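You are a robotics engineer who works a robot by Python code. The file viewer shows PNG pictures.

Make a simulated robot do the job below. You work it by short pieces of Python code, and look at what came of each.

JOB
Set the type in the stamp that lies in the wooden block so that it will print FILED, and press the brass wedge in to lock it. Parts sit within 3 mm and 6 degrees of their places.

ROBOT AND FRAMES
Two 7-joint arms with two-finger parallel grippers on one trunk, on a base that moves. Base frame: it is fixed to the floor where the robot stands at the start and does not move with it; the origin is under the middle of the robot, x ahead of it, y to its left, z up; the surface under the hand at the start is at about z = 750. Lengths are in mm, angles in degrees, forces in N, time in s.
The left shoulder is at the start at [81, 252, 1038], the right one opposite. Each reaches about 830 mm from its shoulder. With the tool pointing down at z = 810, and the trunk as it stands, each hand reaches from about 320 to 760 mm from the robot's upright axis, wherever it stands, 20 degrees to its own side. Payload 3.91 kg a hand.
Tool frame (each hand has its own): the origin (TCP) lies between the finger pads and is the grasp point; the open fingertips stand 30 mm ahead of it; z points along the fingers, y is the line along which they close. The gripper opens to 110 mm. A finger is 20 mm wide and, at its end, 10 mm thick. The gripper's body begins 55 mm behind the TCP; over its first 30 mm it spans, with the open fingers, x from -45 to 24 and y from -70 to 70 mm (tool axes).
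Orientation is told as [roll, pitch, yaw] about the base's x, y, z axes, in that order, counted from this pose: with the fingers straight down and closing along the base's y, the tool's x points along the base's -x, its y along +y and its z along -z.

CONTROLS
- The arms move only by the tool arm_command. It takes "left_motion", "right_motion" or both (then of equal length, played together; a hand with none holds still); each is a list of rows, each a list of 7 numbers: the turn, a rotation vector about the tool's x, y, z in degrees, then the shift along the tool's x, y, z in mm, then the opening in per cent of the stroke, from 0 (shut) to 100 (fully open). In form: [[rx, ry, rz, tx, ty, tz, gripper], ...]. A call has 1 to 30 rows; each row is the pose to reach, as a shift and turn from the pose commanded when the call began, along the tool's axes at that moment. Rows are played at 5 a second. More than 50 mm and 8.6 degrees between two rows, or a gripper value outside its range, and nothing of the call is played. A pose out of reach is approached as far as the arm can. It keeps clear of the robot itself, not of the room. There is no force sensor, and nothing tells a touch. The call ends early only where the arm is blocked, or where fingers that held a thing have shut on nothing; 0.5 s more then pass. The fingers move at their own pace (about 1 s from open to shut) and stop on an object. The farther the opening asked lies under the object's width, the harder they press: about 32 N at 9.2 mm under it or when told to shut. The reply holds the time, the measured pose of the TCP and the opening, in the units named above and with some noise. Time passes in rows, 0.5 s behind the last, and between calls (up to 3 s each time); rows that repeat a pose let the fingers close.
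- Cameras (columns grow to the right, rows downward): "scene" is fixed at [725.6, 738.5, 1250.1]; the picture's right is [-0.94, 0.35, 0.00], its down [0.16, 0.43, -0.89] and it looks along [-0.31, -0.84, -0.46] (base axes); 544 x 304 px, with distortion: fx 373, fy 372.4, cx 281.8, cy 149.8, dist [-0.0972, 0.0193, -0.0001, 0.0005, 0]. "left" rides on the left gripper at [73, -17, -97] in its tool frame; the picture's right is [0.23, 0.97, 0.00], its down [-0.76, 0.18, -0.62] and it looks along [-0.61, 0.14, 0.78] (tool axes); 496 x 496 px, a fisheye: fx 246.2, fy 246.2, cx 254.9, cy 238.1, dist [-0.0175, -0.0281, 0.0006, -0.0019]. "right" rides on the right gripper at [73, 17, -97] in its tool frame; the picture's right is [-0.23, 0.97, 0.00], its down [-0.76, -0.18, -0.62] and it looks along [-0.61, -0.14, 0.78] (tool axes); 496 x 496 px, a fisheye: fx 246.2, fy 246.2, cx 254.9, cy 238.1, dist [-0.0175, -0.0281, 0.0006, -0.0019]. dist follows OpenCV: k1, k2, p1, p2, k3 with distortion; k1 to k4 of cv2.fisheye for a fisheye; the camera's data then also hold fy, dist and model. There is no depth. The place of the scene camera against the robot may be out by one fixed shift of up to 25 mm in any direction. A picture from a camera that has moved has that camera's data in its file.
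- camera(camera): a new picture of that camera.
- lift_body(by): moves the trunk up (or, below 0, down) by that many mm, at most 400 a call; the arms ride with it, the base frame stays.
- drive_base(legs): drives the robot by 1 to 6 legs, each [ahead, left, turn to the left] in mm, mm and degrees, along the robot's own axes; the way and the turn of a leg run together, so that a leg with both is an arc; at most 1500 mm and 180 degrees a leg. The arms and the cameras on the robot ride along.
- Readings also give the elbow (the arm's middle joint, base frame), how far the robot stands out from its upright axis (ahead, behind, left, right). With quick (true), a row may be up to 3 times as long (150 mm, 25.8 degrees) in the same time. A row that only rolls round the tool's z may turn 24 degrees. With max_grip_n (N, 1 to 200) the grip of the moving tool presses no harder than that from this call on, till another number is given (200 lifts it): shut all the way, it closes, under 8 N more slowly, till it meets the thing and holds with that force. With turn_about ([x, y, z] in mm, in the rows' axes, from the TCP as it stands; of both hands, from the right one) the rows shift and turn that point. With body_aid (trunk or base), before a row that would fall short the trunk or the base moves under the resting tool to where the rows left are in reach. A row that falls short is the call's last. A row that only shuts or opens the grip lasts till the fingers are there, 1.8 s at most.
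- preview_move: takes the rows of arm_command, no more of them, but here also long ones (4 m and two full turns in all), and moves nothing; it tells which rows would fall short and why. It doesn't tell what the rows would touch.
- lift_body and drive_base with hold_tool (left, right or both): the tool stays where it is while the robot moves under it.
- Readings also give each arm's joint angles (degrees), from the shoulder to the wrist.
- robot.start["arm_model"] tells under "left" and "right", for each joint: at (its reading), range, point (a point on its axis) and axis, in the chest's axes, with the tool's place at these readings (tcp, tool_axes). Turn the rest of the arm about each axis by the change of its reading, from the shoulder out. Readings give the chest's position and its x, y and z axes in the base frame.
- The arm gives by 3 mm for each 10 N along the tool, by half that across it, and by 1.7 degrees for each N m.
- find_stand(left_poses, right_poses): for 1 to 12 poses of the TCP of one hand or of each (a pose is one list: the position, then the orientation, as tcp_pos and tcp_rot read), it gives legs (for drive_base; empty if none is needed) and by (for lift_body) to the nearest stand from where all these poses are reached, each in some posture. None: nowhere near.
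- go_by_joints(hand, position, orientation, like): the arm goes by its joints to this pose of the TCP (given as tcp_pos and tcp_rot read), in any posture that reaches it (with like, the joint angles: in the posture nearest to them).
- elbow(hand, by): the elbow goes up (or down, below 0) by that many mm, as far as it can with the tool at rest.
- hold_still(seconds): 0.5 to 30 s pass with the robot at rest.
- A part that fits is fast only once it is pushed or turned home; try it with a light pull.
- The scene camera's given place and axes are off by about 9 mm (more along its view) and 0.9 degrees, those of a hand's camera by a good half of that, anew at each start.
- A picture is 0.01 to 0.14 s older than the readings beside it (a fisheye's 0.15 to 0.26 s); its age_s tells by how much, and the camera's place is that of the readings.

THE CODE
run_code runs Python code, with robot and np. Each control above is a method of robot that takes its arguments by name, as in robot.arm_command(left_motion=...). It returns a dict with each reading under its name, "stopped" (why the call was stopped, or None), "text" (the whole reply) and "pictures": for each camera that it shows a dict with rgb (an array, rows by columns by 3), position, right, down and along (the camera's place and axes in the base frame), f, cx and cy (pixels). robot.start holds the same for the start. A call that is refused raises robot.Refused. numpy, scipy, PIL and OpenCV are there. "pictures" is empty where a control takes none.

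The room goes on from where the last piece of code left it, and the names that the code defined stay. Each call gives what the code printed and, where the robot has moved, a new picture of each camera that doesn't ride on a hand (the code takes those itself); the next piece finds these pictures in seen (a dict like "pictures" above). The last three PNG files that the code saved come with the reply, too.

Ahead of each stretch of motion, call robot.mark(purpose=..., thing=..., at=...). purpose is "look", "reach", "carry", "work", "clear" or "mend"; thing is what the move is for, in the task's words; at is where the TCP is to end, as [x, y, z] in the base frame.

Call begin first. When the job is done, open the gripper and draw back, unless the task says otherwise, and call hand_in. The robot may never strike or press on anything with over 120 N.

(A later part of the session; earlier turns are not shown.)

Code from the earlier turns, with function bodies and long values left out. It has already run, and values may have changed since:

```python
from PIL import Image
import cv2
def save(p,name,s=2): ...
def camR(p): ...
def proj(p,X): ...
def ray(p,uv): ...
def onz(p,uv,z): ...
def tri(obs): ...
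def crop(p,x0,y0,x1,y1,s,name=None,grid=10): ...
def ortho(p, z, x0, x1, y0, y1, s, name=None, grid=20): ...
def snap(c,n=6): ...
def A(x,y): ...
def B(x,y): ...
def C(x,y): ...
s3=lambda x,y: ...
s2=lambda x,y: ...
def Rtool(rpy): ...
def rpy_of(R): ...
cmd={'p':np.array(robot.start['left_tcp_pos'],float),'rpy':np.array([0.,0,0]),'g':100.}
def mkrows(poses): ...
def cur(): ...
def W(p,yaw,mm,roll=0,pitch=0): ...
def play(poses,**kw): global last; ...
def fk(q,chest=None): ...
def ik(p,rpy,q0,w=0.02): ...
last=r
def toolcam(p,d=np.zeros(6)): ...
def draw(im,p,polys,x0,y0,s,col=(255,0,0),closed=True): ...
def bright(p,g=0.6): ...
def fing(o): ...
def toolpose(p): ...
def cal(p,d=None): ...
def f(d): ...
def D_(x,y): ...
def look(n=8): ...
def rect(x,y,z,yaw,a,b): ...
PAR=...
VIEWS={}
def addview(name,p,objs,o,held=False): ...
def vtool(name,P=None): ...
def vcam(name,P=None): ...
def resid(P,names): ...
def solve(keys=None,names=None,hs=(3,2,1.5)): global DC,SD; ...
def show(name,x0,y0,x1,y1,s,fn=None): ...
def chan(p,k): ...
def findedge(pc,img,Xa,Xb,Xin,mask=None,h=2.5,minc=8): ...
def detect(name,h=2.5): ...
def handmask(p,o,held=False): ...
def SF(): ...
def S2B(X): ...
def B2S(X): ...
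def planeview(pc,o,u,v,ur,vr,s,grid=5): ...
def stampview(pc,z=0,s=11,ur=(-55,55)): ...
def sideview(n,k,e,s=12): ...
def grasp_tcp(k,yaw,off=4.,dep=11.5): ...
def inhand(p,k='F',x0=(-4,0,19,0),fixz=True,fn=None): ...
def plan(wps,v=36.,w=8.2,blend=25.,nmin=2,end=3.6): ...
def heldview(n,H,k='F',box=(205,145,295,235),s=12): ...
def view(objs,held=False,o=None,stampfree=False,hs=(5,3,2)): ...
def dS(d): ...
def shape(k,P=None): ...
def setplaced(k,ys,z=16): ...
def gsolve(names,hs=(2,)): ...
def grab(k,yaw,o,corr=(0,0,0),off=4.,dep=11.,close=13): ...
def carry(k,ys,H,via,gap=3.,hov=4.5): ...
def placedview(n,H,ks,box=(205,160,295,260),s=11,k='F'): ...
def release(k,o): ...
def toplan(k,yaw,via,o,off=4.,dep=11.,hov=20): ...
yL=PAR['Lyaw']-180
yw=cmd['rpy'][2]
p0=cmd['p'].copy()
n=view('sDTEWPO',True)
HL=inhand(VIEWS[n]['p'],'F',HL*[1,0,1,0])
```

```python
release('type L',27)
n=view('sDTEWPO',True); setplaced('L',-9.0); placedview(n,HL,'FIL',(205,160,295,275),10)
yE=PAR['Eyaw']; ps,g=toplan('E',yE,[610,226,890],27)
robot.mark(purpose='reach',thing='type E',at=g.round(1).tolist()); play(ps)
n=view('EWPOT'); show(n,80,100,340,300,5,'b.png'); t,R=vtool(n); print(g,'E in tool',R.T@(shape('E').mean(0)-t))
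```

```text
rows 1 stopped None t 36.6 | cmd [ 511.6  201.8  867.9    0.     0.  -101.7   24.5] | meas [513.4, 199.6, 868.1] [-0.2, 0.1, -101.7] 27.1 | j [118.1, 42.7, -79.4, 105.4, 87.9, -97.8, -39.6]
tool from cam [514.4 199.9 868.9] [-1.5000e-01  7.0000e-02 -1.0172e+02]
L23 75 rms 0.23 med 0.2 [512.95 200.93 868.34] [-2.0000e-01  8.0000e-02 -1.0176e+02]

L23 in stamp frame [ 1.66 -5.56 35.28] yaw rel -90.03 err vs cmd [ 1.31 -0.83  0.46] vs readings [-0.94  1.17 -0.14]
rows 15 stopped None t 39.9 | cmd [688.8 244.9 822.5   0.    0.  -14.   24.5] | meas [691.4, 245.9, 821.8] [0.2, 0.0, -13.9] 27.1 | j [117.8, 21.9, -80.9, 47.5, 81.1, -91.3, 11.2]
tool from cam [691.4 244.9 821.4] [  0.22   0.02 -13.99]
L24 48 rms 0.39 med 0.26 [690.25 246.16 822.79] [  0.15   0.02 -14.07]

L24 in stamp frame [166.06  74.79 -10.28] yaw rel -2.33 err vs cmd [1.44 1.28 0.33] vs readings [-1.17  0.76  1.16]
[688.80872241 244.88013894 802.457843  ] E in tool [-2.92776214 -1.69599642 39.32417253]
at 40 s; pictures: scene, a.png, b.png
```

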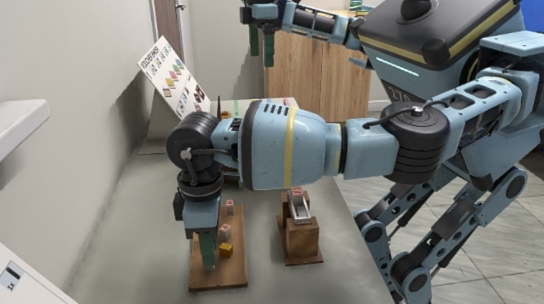

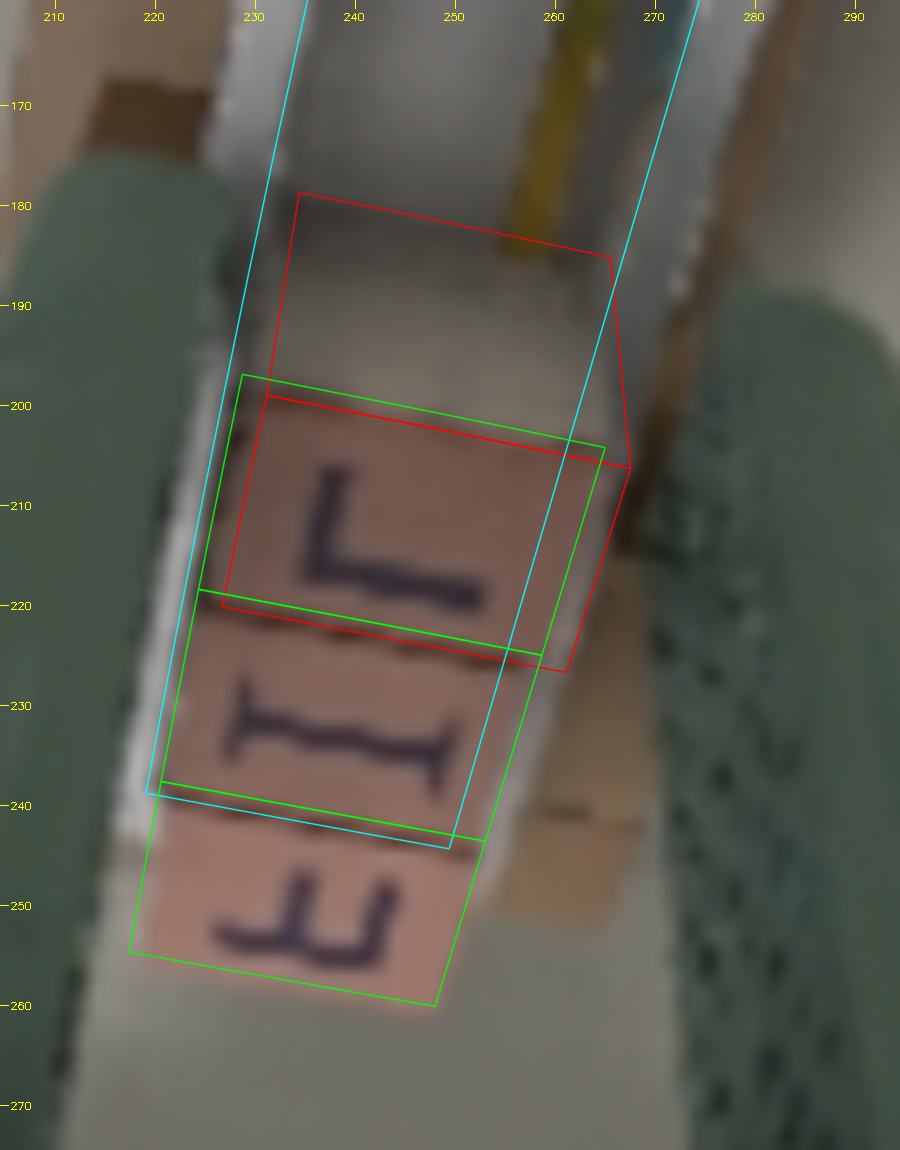

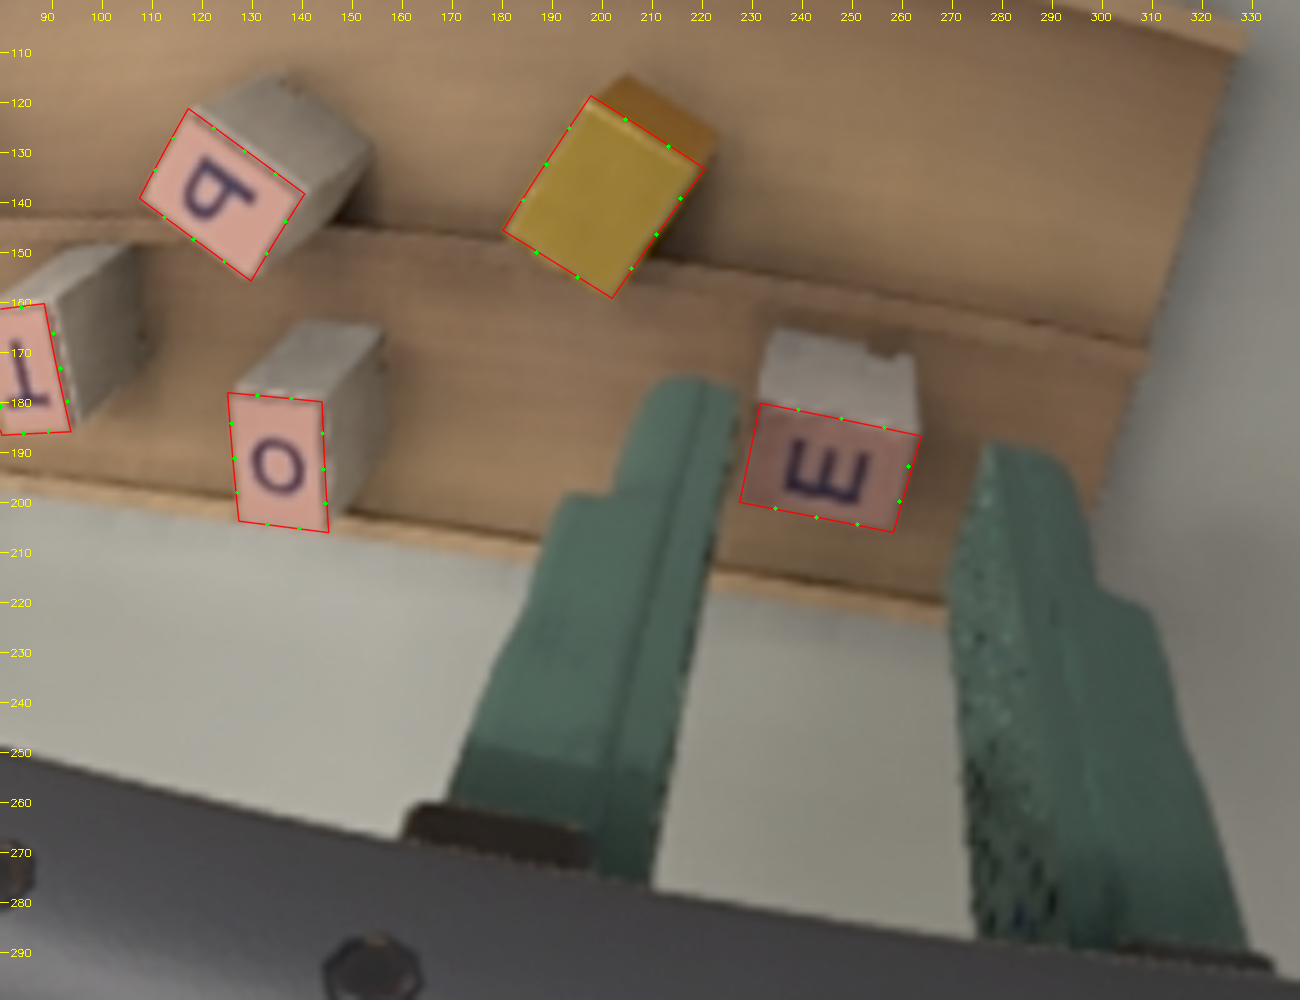

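```python
play(plan([W(g+[-1.0,-.8,0],yE,27)],v=14,end=2.8))
n=view('EWPOT'); t,R=vtool(n); e=R.T@(shape('E').mean(0)-t); print('E in tool',e); show(n,130,130,330,290,6,'b.png');
```

```text
rows 4 stopped None t 41.0 | cmd [687.8 244.1 802.5   0.    0.  -14.   24.5] | meas [688.0, 244.5, 801.7] [0.2, 0.0, -14.0] 27.1 | j [116.0, 22.1, -80.9, 48.2, 80.4, -89.8, 11.5]
tool from cam [688.8 244.  803. ] [ 1.900e-01 -1.000e-02 -1.404e+01]
L25 48 rms 0.23 med 0.08 [688.41 244.48 802.61] [ 1.900e-01 -1.000e-02 -1.407e+01]

L25 in stamp frame [164.6   72.77 -30.46] yaw rel -2.33 err vs cmd [0.6  0.4  0.15] vs readings [0.02 0.23 0.27]
E in tool [-4.2855018   0.42298062 19.14952911]
at 41 s; pictures: scene, b.png
```

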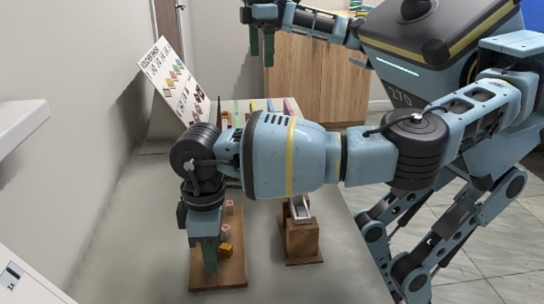

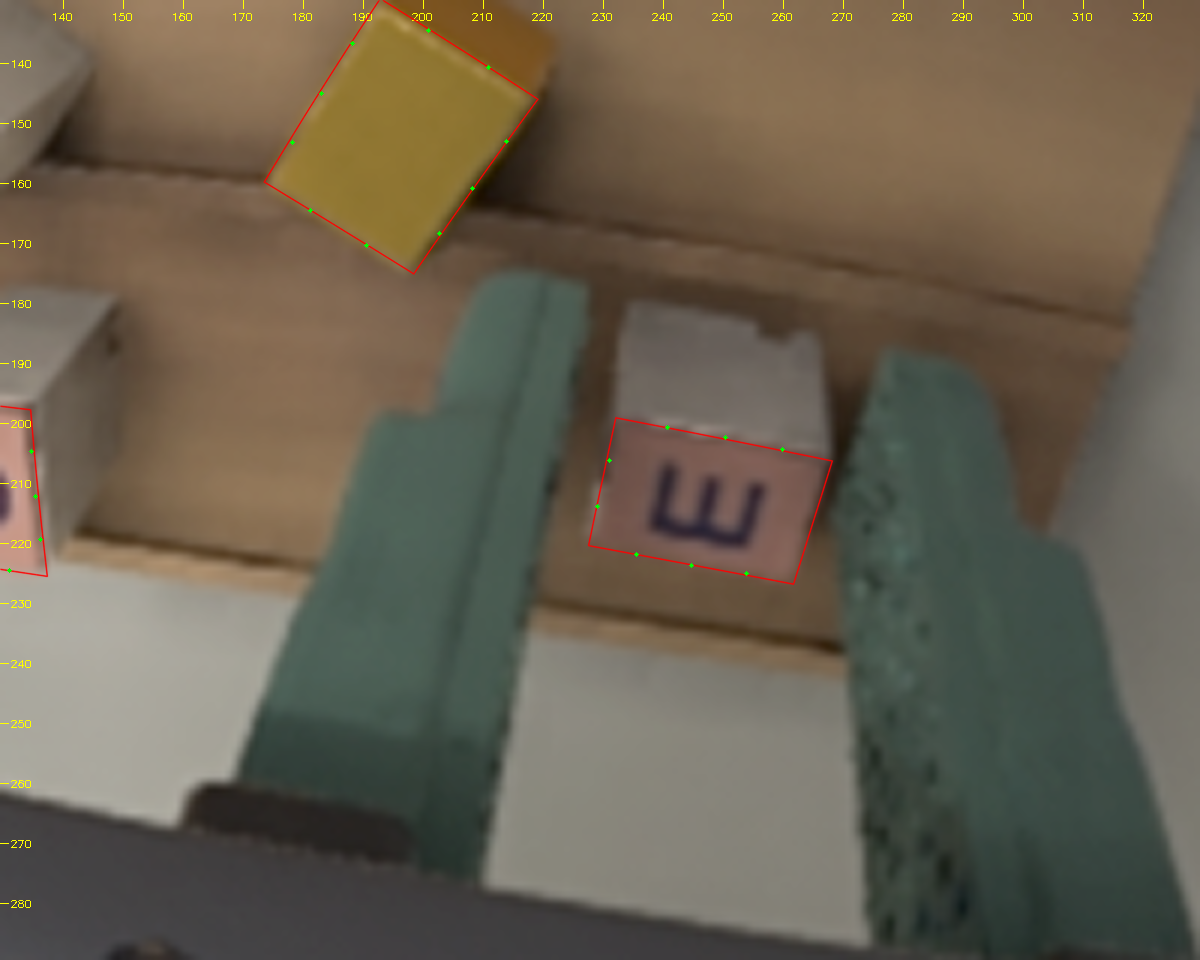

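```python
play([W(cmd['p'],yE,13)])
n=view('TPOW',True); HE=inhand(VIEWS[n]['p'],'F',(-4.3,0,vtool(n)[0][2]-PAR['tz'],0))
assert 17<last['left_opening']<21 and abs(HE[0]+4.3)<1.5
carry('E',5.0,HE,[592,232,897])
n=view('sDTWPO',True); HE=inhand(VIEWS[n]['p'],'F',HE*[1,0,1,0]); setplaced('F',-37.5); setplaced('I',-23.4); setplaced('L',-9.3); placedview(n,HE,'FIL',(205,150,295,280),9)
```

```text
rows 1 stopped None t 41.6 | cmd [687.8 244.1 802.5   0.    0.  -14.   11.8] | meas [688.0, 244.5, 801.7] [0.2, 0.0, -14.0] 19.3 | j [116.0, 22.1, -80.9, 48.3, 80.4, -89.8, 11.5]
tool from cam [688.8 244.1 802.9] [  0.18  -0.02 -14.04]
L26 40 rms 0.25 med 0.1 [688.16 245.05 801.92] [ 2.000e-01 -1.000e-02 -1.405e+01]

L26 in stamp frame [164.23  73.28 -31.14] yaw rel -2.32 err vs cmd [ 0.35  0.97 -0.54] vs readings [-0.24  0.77 -0.37]
in hand [-4.7   0.55 18.47  0.37] rms 0.64 13
rows 15 stopped None t 45.1 | cmd [ 515.   219.1  881.3    0.     0.  -101.7   11.8] | meas [515.8, 220.3, 881.4] [0.2, 0.0, -101.8] 19.3 | j [119.3, 45.1, -78.4, 105.3, 89.2, -99.0, -42.0]
tool from cam [515.  219.  882.2] [ 5.000e-02 -2.000e-02 -1.018e+02]
L27 61 rms 0.2 med 0.18 [514.85 220.56 881.62] [ 1.0000e-01 -2.0000e-02 -1.0182e+02]

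L27 in stamp frame [-0.47 14.05 48.56] yaw rel -90.09 err vs cmd [-0.18  1.42  0.29] vs readings [-0.53  0.92 -0.2 ]
in hand [-4.56  0.93 18.47 -1.42] rms 1.45 13
at 45 s; pictures: scene, a.png
```

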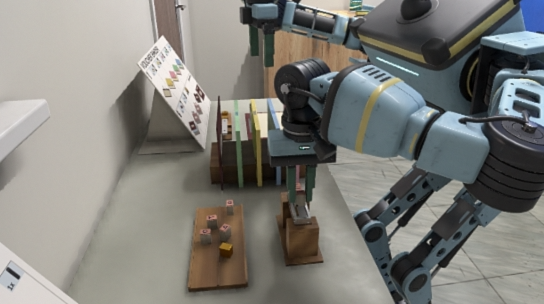

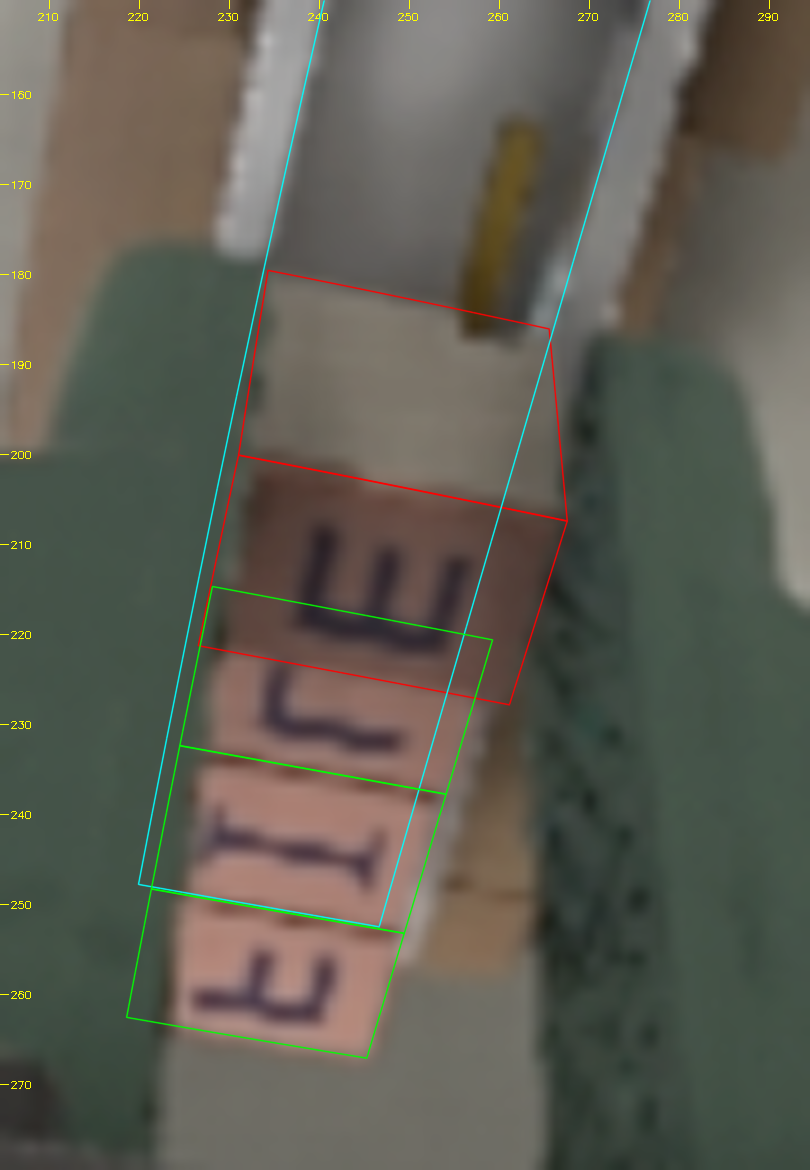

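```python
yw=cmd['rpy'][2]
play(plan([W(cmd['p']+dS([.2,0,-12.8]),yw,13)],v=9,end=2.5))
n=view('sDTWPO',True); HE=inhand(VIEWS[n]['p'],'F',HE*[1,0,1,0]); placedview(n,HE,'FIL',(205,150,295,280),9)
```

```text
rows 4 stopped None t 46.1 | cmd [ 515.2  219.1  868.5    0.     0.  -101.7   11.8] | meas [514.7, 217.9, 869.7] [0.2, 0.0, -101.7] 19.3 | j [118.9, 45.2, -80.2, 105.5, 88.4, -97.1, -41.8]
tool from cam [515.4 218.2 869.3] [ 4.0000e-02 -4.0000e-02 -1.0172e+02]
L28 61 rms 0.19 med 0.12 [514.55 218.52 869.24] [ 8.0000e-02 -2.0000e-02 -1.0174e+02]

L28 in stamp frame [-0.35 12.   36.17] yaw rel -90.0 err vs cmd [-0.68 -0.58  0.71] vs readings [-0.48  0.49 -0.25]
in hand [-4.4   0.9  18.47  0.15] rms 0.78 14
at 46 s; pictures: scene, a.png
```

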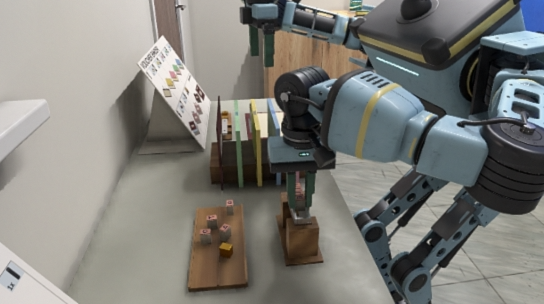

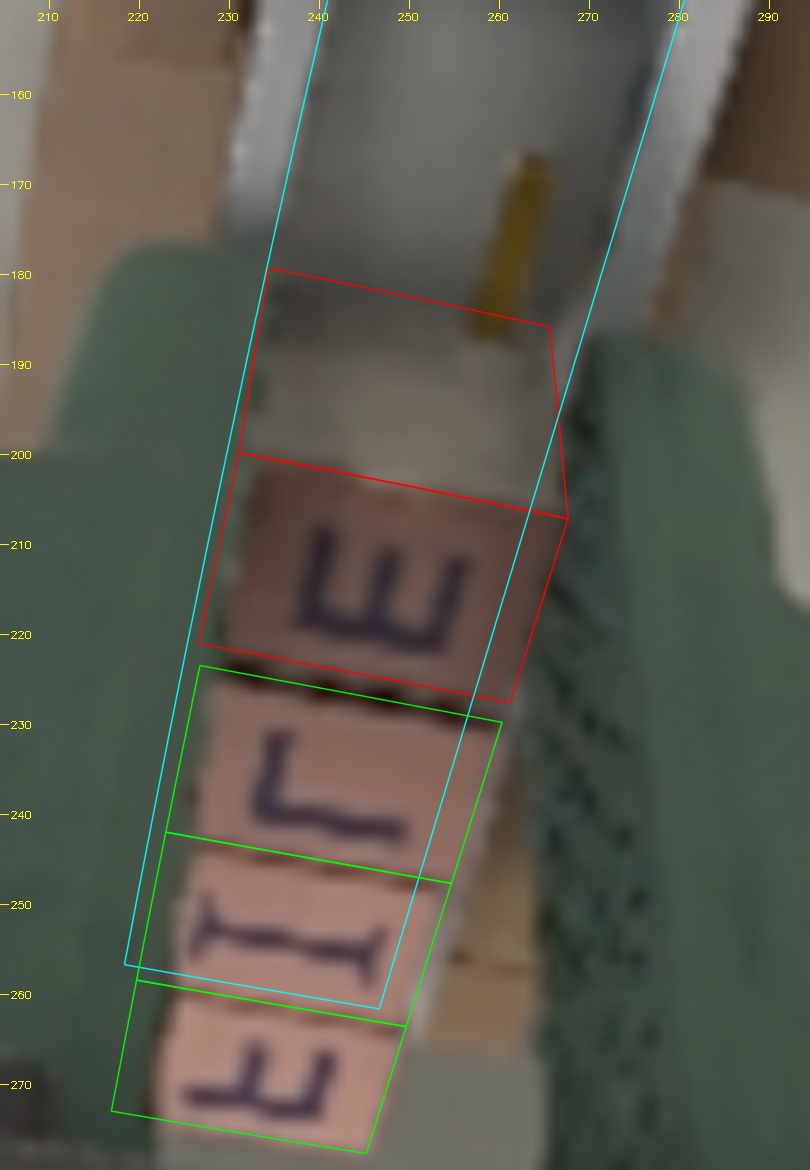

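```python
p0=cmd['p'].copy()
play([W(p0+dS([0,-2.0,-.6]),yw,13),W(p0+dS([0,-3.0,-1.5]),yw,13)])
n=view('sDTWPO',True); HE=inhand(VIEWS[n]['p'],'F',HE*[1,0,1,0]); placedview(n,HE,'FIL',(205,150,295,280),9)
X,e=tri([(vcam('L0'),(65.7,180.5)),(vcam('L2'),(102.7,153.7))]); print('folder bottom corner',X,e)
v=ray(vcam('L0'),(23,224)); c=vcam('L0')['position']; print('top corner',c+v*(X[0]-c[0])/v[0])
print('green top',tri([(vcam('L0'),(22,201)),(vcam('L1'),(41,228.5))]))
```

```text
rows 2 stopped None t 46.9 | cmd [ 514.6  216.2  867.     0.     0.  -101.7   11.8] | meas [514.2, 215.5, 868.9] [0.3, 0.0, -101.7] 19.3 | j [118.8, 44.9, -80.2, 105.5, 88.3, -97.0, -41.6]
tool from cam [516.  215.6 868.8] [ 2.3000e-01  1.0000e-01 -1.0165e+02]
L29 63 rms 0.42 med 0.19 [514.88 217.17 867.75] [ 1.3000e-01  8.0000e-02 -1.0164e+02]

L29 in stamp frame [ 0.24 10.73 34.69] yaw rel -89.9 err vs cmd [0.25 1.   0.72] vs readings [-0.22  1.6  -1.12]
in hand [-4.48  0.88 18.47 -0.13] rms 0.73 14
folder bottom corner [623.8827035   -4.91605448 752.69292618] [array([-0.1, -0. ]), array([0.2, 0.1])]
top corner [623.8827035   -5.42453401 912.01572335]
green top (array([608.36738555, -48.49685612, 870.23797876]), [array([-0.1,  0.2]), array([ 0.1, -0.4])])
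at 47 s; pictures: scene, a.png
```

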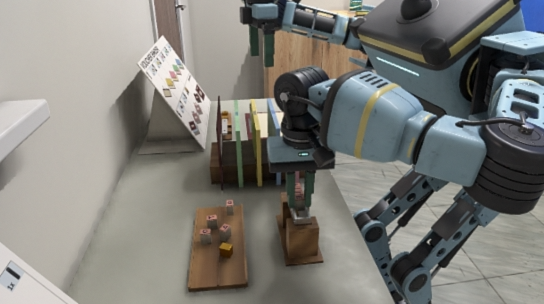

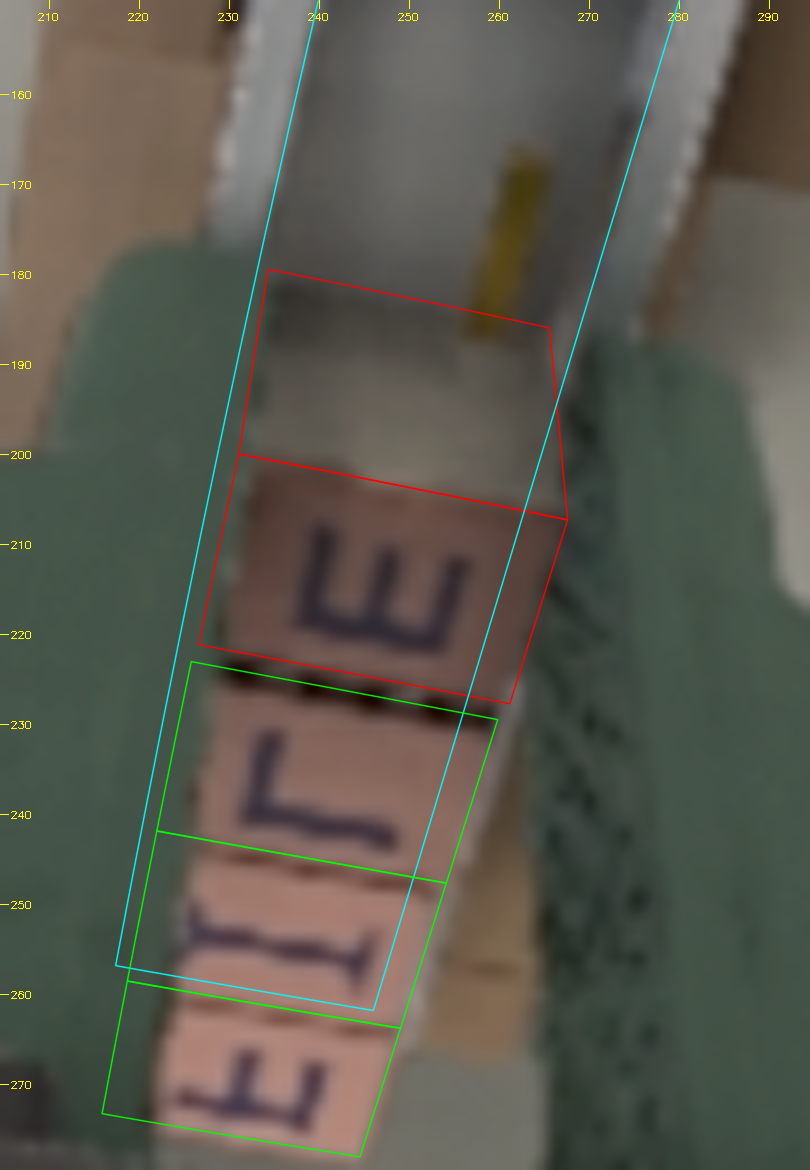

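```python
n=view('sDTWPO',True); ys=B2S(vtool(n)[0])[1]+HE[0]; print(ys)
if ys>5.5:
    play([W(cmd['p']+dS([-.1,-1.4,.7]),yw,13)])
    n=view('sDTWPO',True)
HE=inhand(VIEWS[n]['p'],'F',HE*[1,0,1,0]); placedview(n,HE,'FIL',(205,150,295,280),9)
```

```text
tool from cam [516.  215.6 868.8] [ 2.3000e-01  1.0000e-01 -1.0165e+02]
L30 63 rms 0.4 med 0.12 [514.87 217.14 867.75] [ 1.2000e-01  7.0000e-02 -1.0165e+02]

L30 in stamp frame [ 0.24 10.71 34.69] yaw rel -89.91 err vs cmd [0.25 0.98 0.72] vs readings [-0.22  1.58 -1.12]
6.227701924157198
rows 1 stopped None t 47.3 | cmd [ 514.2  214.8  867.7    0.     0.  -101.7   11.8] | meas [513.7, 215.6, 868.2] [0.2, 0.0, -101.7] 19.3 | j [118.8, 44.8, -80.2, 105.5, 88.3, -97.0, -41.4]
tool from cam [515.9 216.8 868.4] [ 9.0000e-02  1.1000e-01 -1.0167e+02]
L31 62 rms 0.43 med 0.16 [514.74 216.74 867.85] [ 1.0000e-01  3.0000e-02 -1.0171e+02]

L31 in stamp frame [ 0.2  10.29 34.79] yaw rel -89.97 err vs cmd [0.5  1.93 0.12] vs readings [-0.08  0.54 -0.44]
in hand [-4.42  0.88 18.47  0.25] rms 0.64 11
at 47 s; pictures: scene, a.png
```

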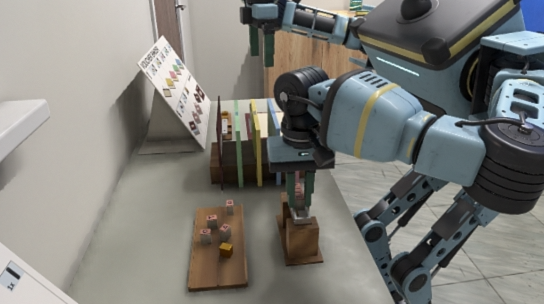

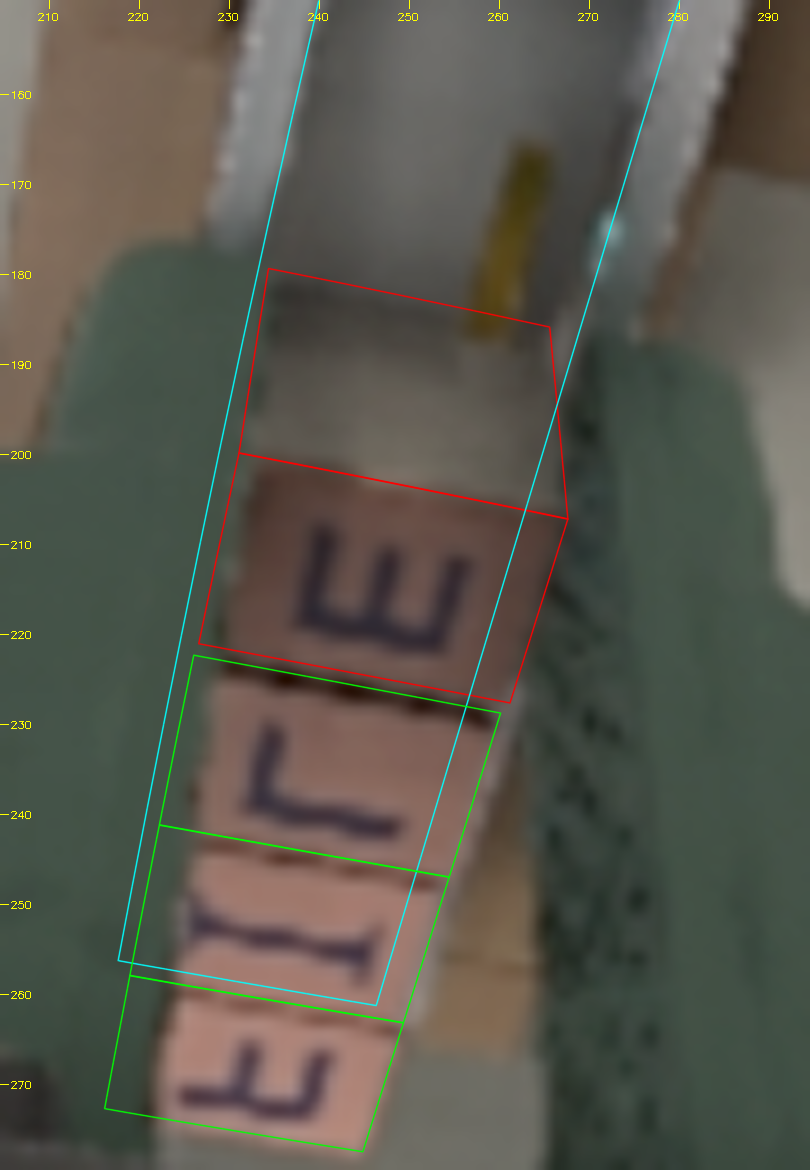

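```python
yD=PAR['Dyaw']-180
ps,g=toplan('D',yD,[588,140,890],28)
pv=robot.preview_move(left_motion=mkrows(ps))['text']; print(pv); assert 'every row' in pv
release('type E',28)
n=view('sDTWPO',True); setplaced('E',5.0); placedview(n,HE,'FILE',(205,150,295,280),9)
ps,g=toplan('D',yD,[588,140,890],28)
robot.mark(purpose='reach',thing='type D',at=g.round(1).tolist()); play(ps)
n=view('DWPOT'); show(n,80,100,340,300,5,'b.png'); t,R=vtool(n); print(g,'D in tool',R.T@(shape('D').mean(0)-t))
```

```text
every row is in reach
rows 1 stopped None t 47.9 | cmd [ 514.2  214.8  867.7    0.     0.  -101.7   25.5] | meas [513.6, 215.5, 868.1] [0.2, 0.0, -101.7] 28.2 | j [118.8, 44.8, -80.2, 105.5, 88.3, -97.1, -41.4]
tool from cam [515.9 216.7 868.3] [ 5.0000e-02  1.2000e-01 -1.0168e+02]
L32 58 rms 0.19 med 0.13 [514.28 215.83 867.79] [ 4.0000e-02  3.0000e-02 -1.0177e+02]

L32 in stamp frame [-0.06  9.31 34.73] yaw rel -90.03 err vs cmd [0.04 1.02 0.06] vs readings [-0.45 -0.28 -0.39]
rows 15 stopped None t 51.3 | cmd [ 627.3   91.7  822.5    0.     0.  -192.6   25.5] | meas [627.4, 89.6, 822.3] [-0.2, -0.1, 167.5] 28.2 | j [118.0, 14.8, -84.7, 65.7, 83.4, -91.4, -141.8]
tool from cam [628.4  89.  821.8] [-2.0000e-01 -4.0000e-02  1.6752e+02]
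L33 50 rms 0.24 med 0.07 [628.51  90.26 822.25] [-2.5000e-01 -5.0000e-02  1.6748e+02]

L33 in stamp frame [137.31 -90.41 -10.81] yaw rel 179.21 err vs cmd [ 1.18 -1.39 -0.21] vs readings [0.59 0.95 0.2 ]
[627.32467476  91.65232633 802.457843  ] D in tool [-5.42336306 -0.93614075 38.80036759]
at 51 s; pictures: scene, a.png, b.png
```

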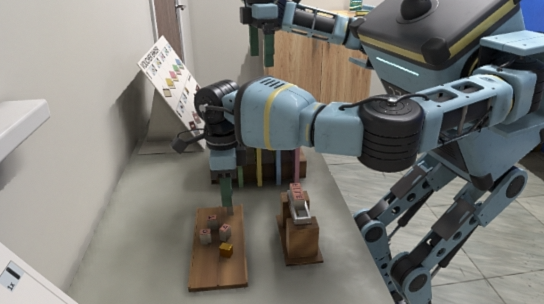

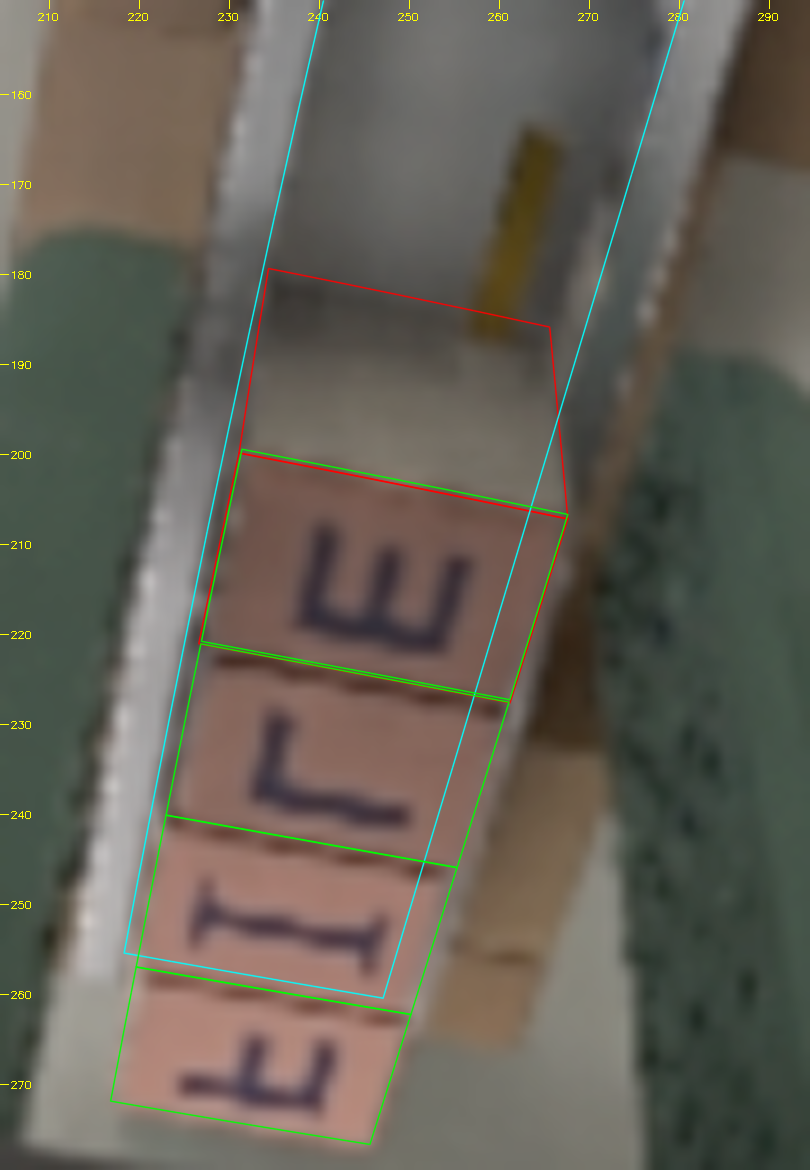

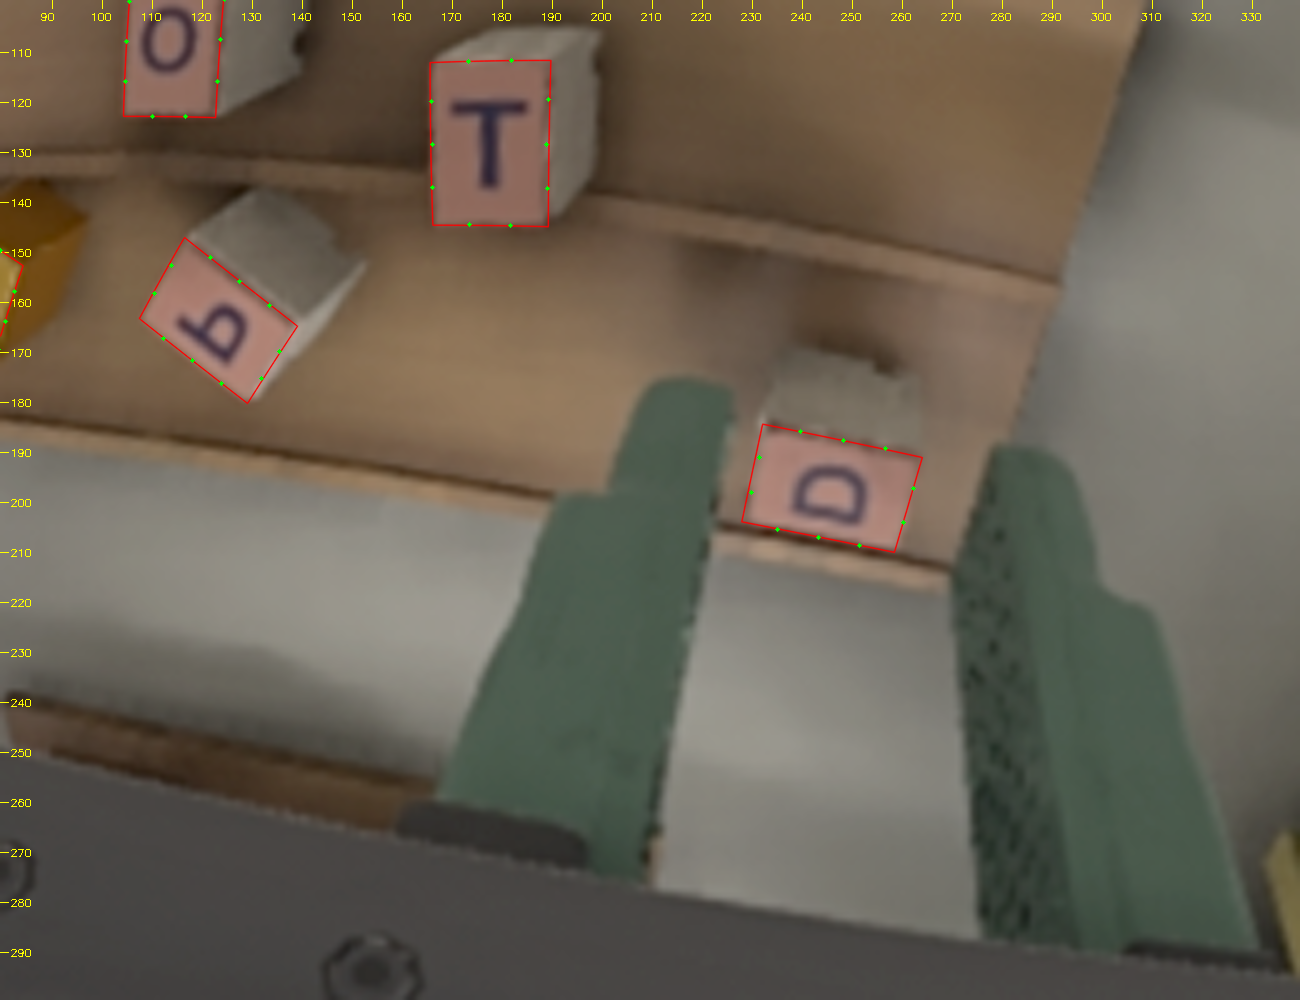

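```python
grab('D',yD,28,(-.6,.3,0))
n=view('TPOW',True); HD=inhand(VIEWS[n]['p'],'F',(-4.3,0,vtool(n)[0][2]-PAR['tz'],0)); Image.fromarray(heldview(n,HD*[1,0,1,0])).save('b.png')
assert 17<last['left_opening']<21 and abs(HD[0]+4.3)<1.5
carry('D',19.0,HD,[580,180,897])
n=view('sTWPO',True); HD=inhand(VIEWS[n]['p'],'F',HD*[1,0,1,0]); setplaced('E',4.8); placedview(n,HD,'FILE',(205,135,295,280),8)
```

```text
rows 5 stopped None t 52.9 | cmd [ 626.7   92.   802.5    0.     0.  -192.6   11.8] | meas [626.9, 92.8, 802.2] [-0.2, -0.1, 167.6] 19.2 | j [116.2, 14.8, -85.2, 65.2, 82.2, -89.8, -142.3]
tool from cam [629.4  90.4 801.4] [-2.800e-01 -7.000e-02  1.676e+02]
L34 40 rms 0.24 med 0.19 [628.29  91.62 801.74] [-2.1000e-01 -7.0000e-02  1.6757e+02]

L34 in stamp frame [136.82 -89.12 -31.32] yaw rel 179.3 err vs cmd [ 1.56 -0.33 -0.72] vs readings [ 0.13  0.03 -0.06]
in hand [-4.85  0.73 18.29 -0.75] rms 0.54 14
rows 15 stopped None t 56.3 | cmd [ 517.9  233.   881.1    0.     0.  -101.7   11.8] | meas [517.4, 232.7, 881.5] [0.2, 0.1, -101.9] 19.2 | j [119.2, 46.5, -78.5, 104.8, 89.0, -98.7, -44.1]
tool from cam [518.3 231.7 881. ] [ 1.4000e-01  7.0000e-02 -1.0206e+02]
L35 50 rms 0.38 med 0.09 [518.1  232.54 880.83] [ 1.1000e-01  1.0000e-01 -1.0192e+02]

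L35 in stamp frame [ 0.27 26.44 47.77] yaw rel -90.19 err vs cmd [ 0.18 -0.46 -0.31] vs readings [ 0.24  0.34 -0.39]
in hand [-4.84  0.95 18.29 -2.52] rms 1.25 13
at 56 s; pictures: scene, b.png, a.png
```

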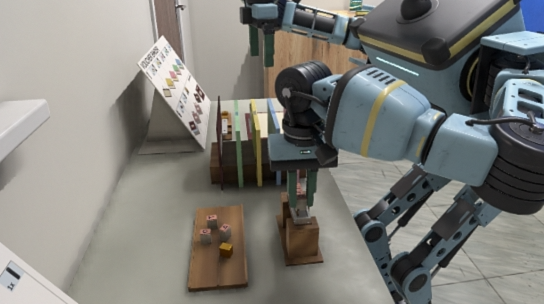

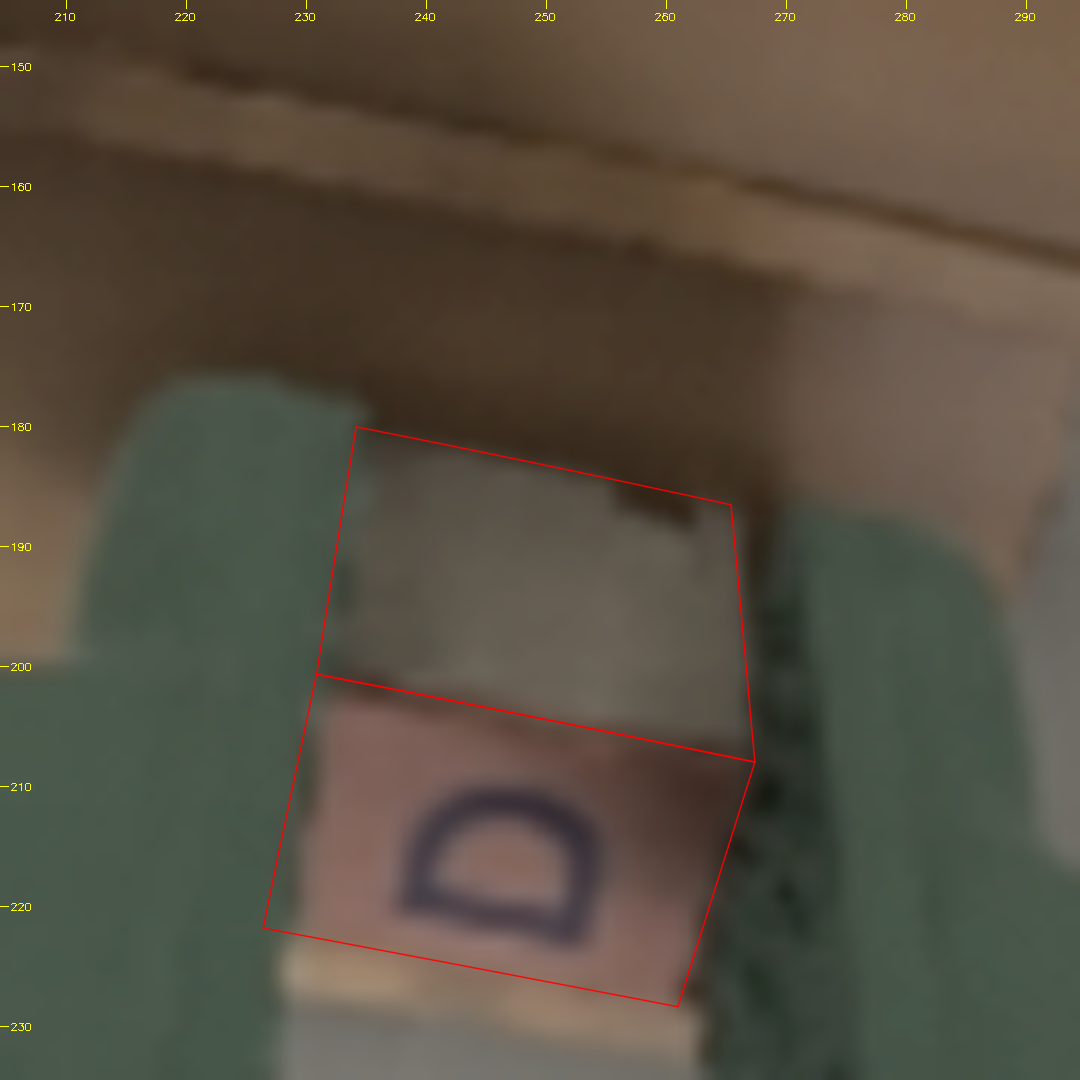

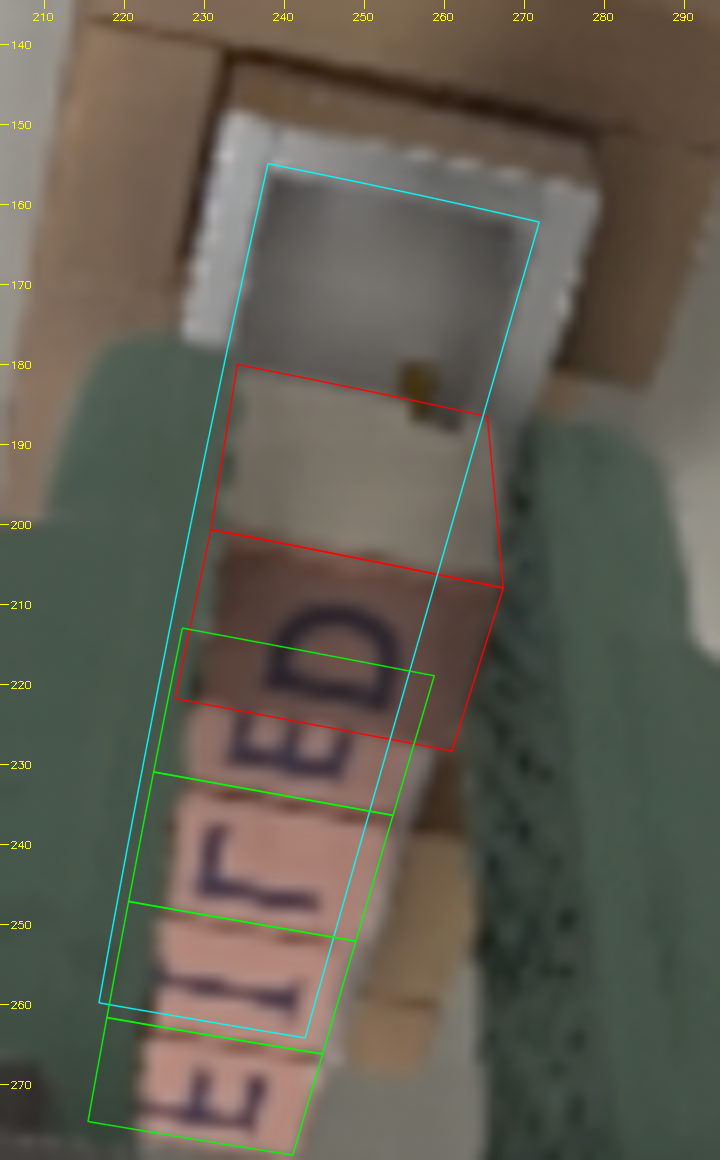

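```python
yw=cmd['rpy'][2]
play(plan([W(cmd['p']+dS([-.3,0,-12.6]),yw,13)],v=9,end=2.5))
n=view('sTWPO',True); HD=inhand(VIEWS[n]['p'],'F',HD*[1,0,1,0]); placedview(n,HD,'FILE',(205,135,295,280),8)
```

```text
rows 4 stopped None t 57.3 | cmd [ 517.6  233.1  868.5    0.     0.  -101.7   11.8] | meas [517.3, 232.9, 867.0] [0.1, 0.1, -101.9] 19.2 | j [117.9, 46.8, -78.9, 105.1, 87.8, -97.6, -44.3]
tool from cam [518.5 233.2 869.8] [   0.17    0.14 -102.06]
L36 49 rms 0.18 med 0.08 [517.34 232.32 868.75] [ 1.5000e-01  7.0000e-02 -1.0202e+02]

L36 in stamp frame [-0.42 26.07 35.69] yaw rel -90.29 err vs cmd [-0.28 -0.74  0.2 ] vs readings [-0.55 -0.74  0.37]
in hand [-4.52  0.94 18.29  0.12] rms 0.63 10
at 57 s; pictures: scene, a.png
```

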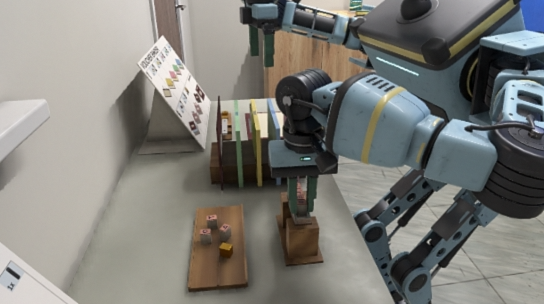

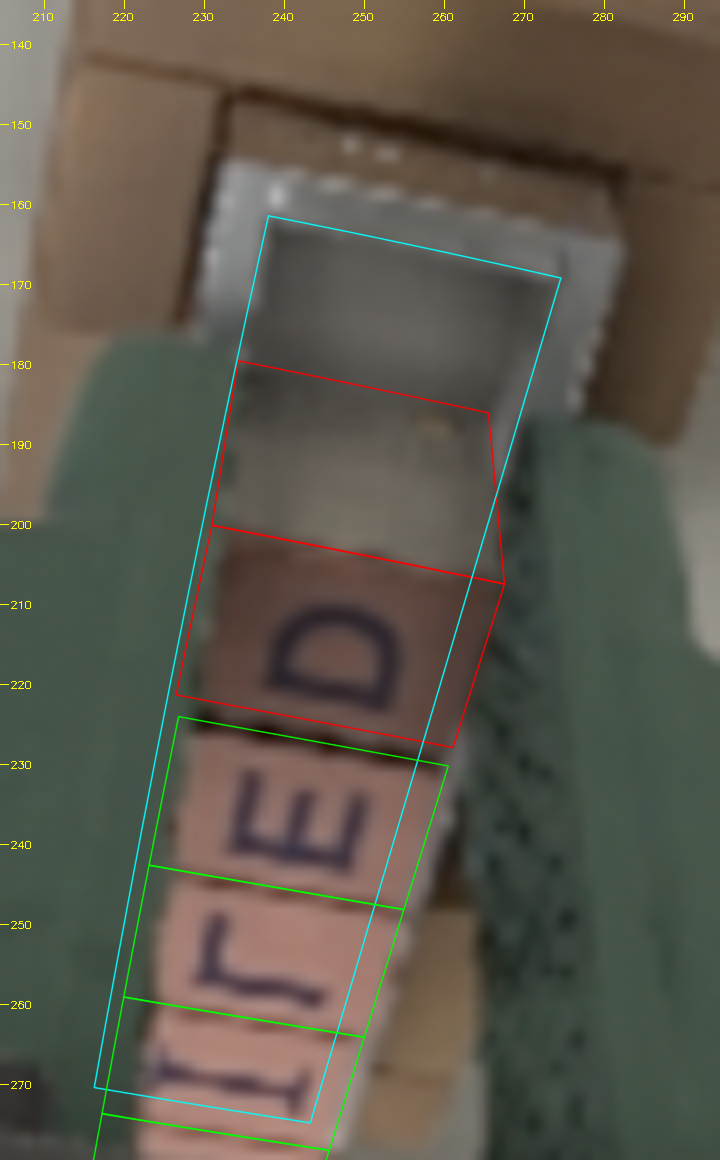

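```python
p0=cmd['p'].copy()
play([W(p0+dS([0,-2.4,-.3]),yw,13),W(p0+dS([0,-3.5,-1.1]),yw,13)])
n=view('sTWPO',True); HD=inhand(VIEWS[n]['p'],'F',HD*[1,0,1,0]); placedview(n,HD,'FILE',(205,135,295,280),8)
ims=[]
for m in ['L2','L3','L8','L11','L17','L18','L25','L33','L34','L36']:
    pc=vcam(m); top=shape('W'); bot=top-[0,0,20]; c=proj(pc,top.mean(0)-[0,0,10]); x0,y0=int(c[0])-30,int(c[1])-30
    im=crop(bright(pc,.7),x0,y0,x0+60,y0+60,6,grid=0)
    for X in list(top)+list(bot): cv2.circle(im,tuple(int(a) for a in (proj(pc,X)-[x0,y0]+.5)*6),2,(0,0,255),-1)
    ims.append(im)
Image.fromarray(np.vstack([np.hstack(ims[:5]),np.hstack(ims[5:])])).save('b.png')
```

```text
rows 2 stopped None t 58.0 | cmd [ 516.9  229.6  867.4    0.     0.  -101.7   11.8] | meas [518.2, 228.8, 868.0] [0.1, 0.1, -102.0] 19.2 | j [117.8, 46.3, -78.9, 105.2, 87.7, -97.6, -43.8]
tool from cam [517.7 228.3 869.1] [ 2.4000e-01  9.0000e-02 -1.0203e+02]
L37 49 rms 0.24 med 0.11 [517.63 230.56 867.22] [ 5.0000e-02  1.6000e-01 -1.0197e+02]

L37 in stamp frame [ 0.21 24.41 34.16] yaw rel -90.23 err vs cmd [ 0.72  0.93 -0.23] vs readings [-0.34  2.01 -1.31]
in hand [-4.62  0.96 18.29 -0.42] rms 0.71 12
at 58 s; pictures: scene, a.png, b.png
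```

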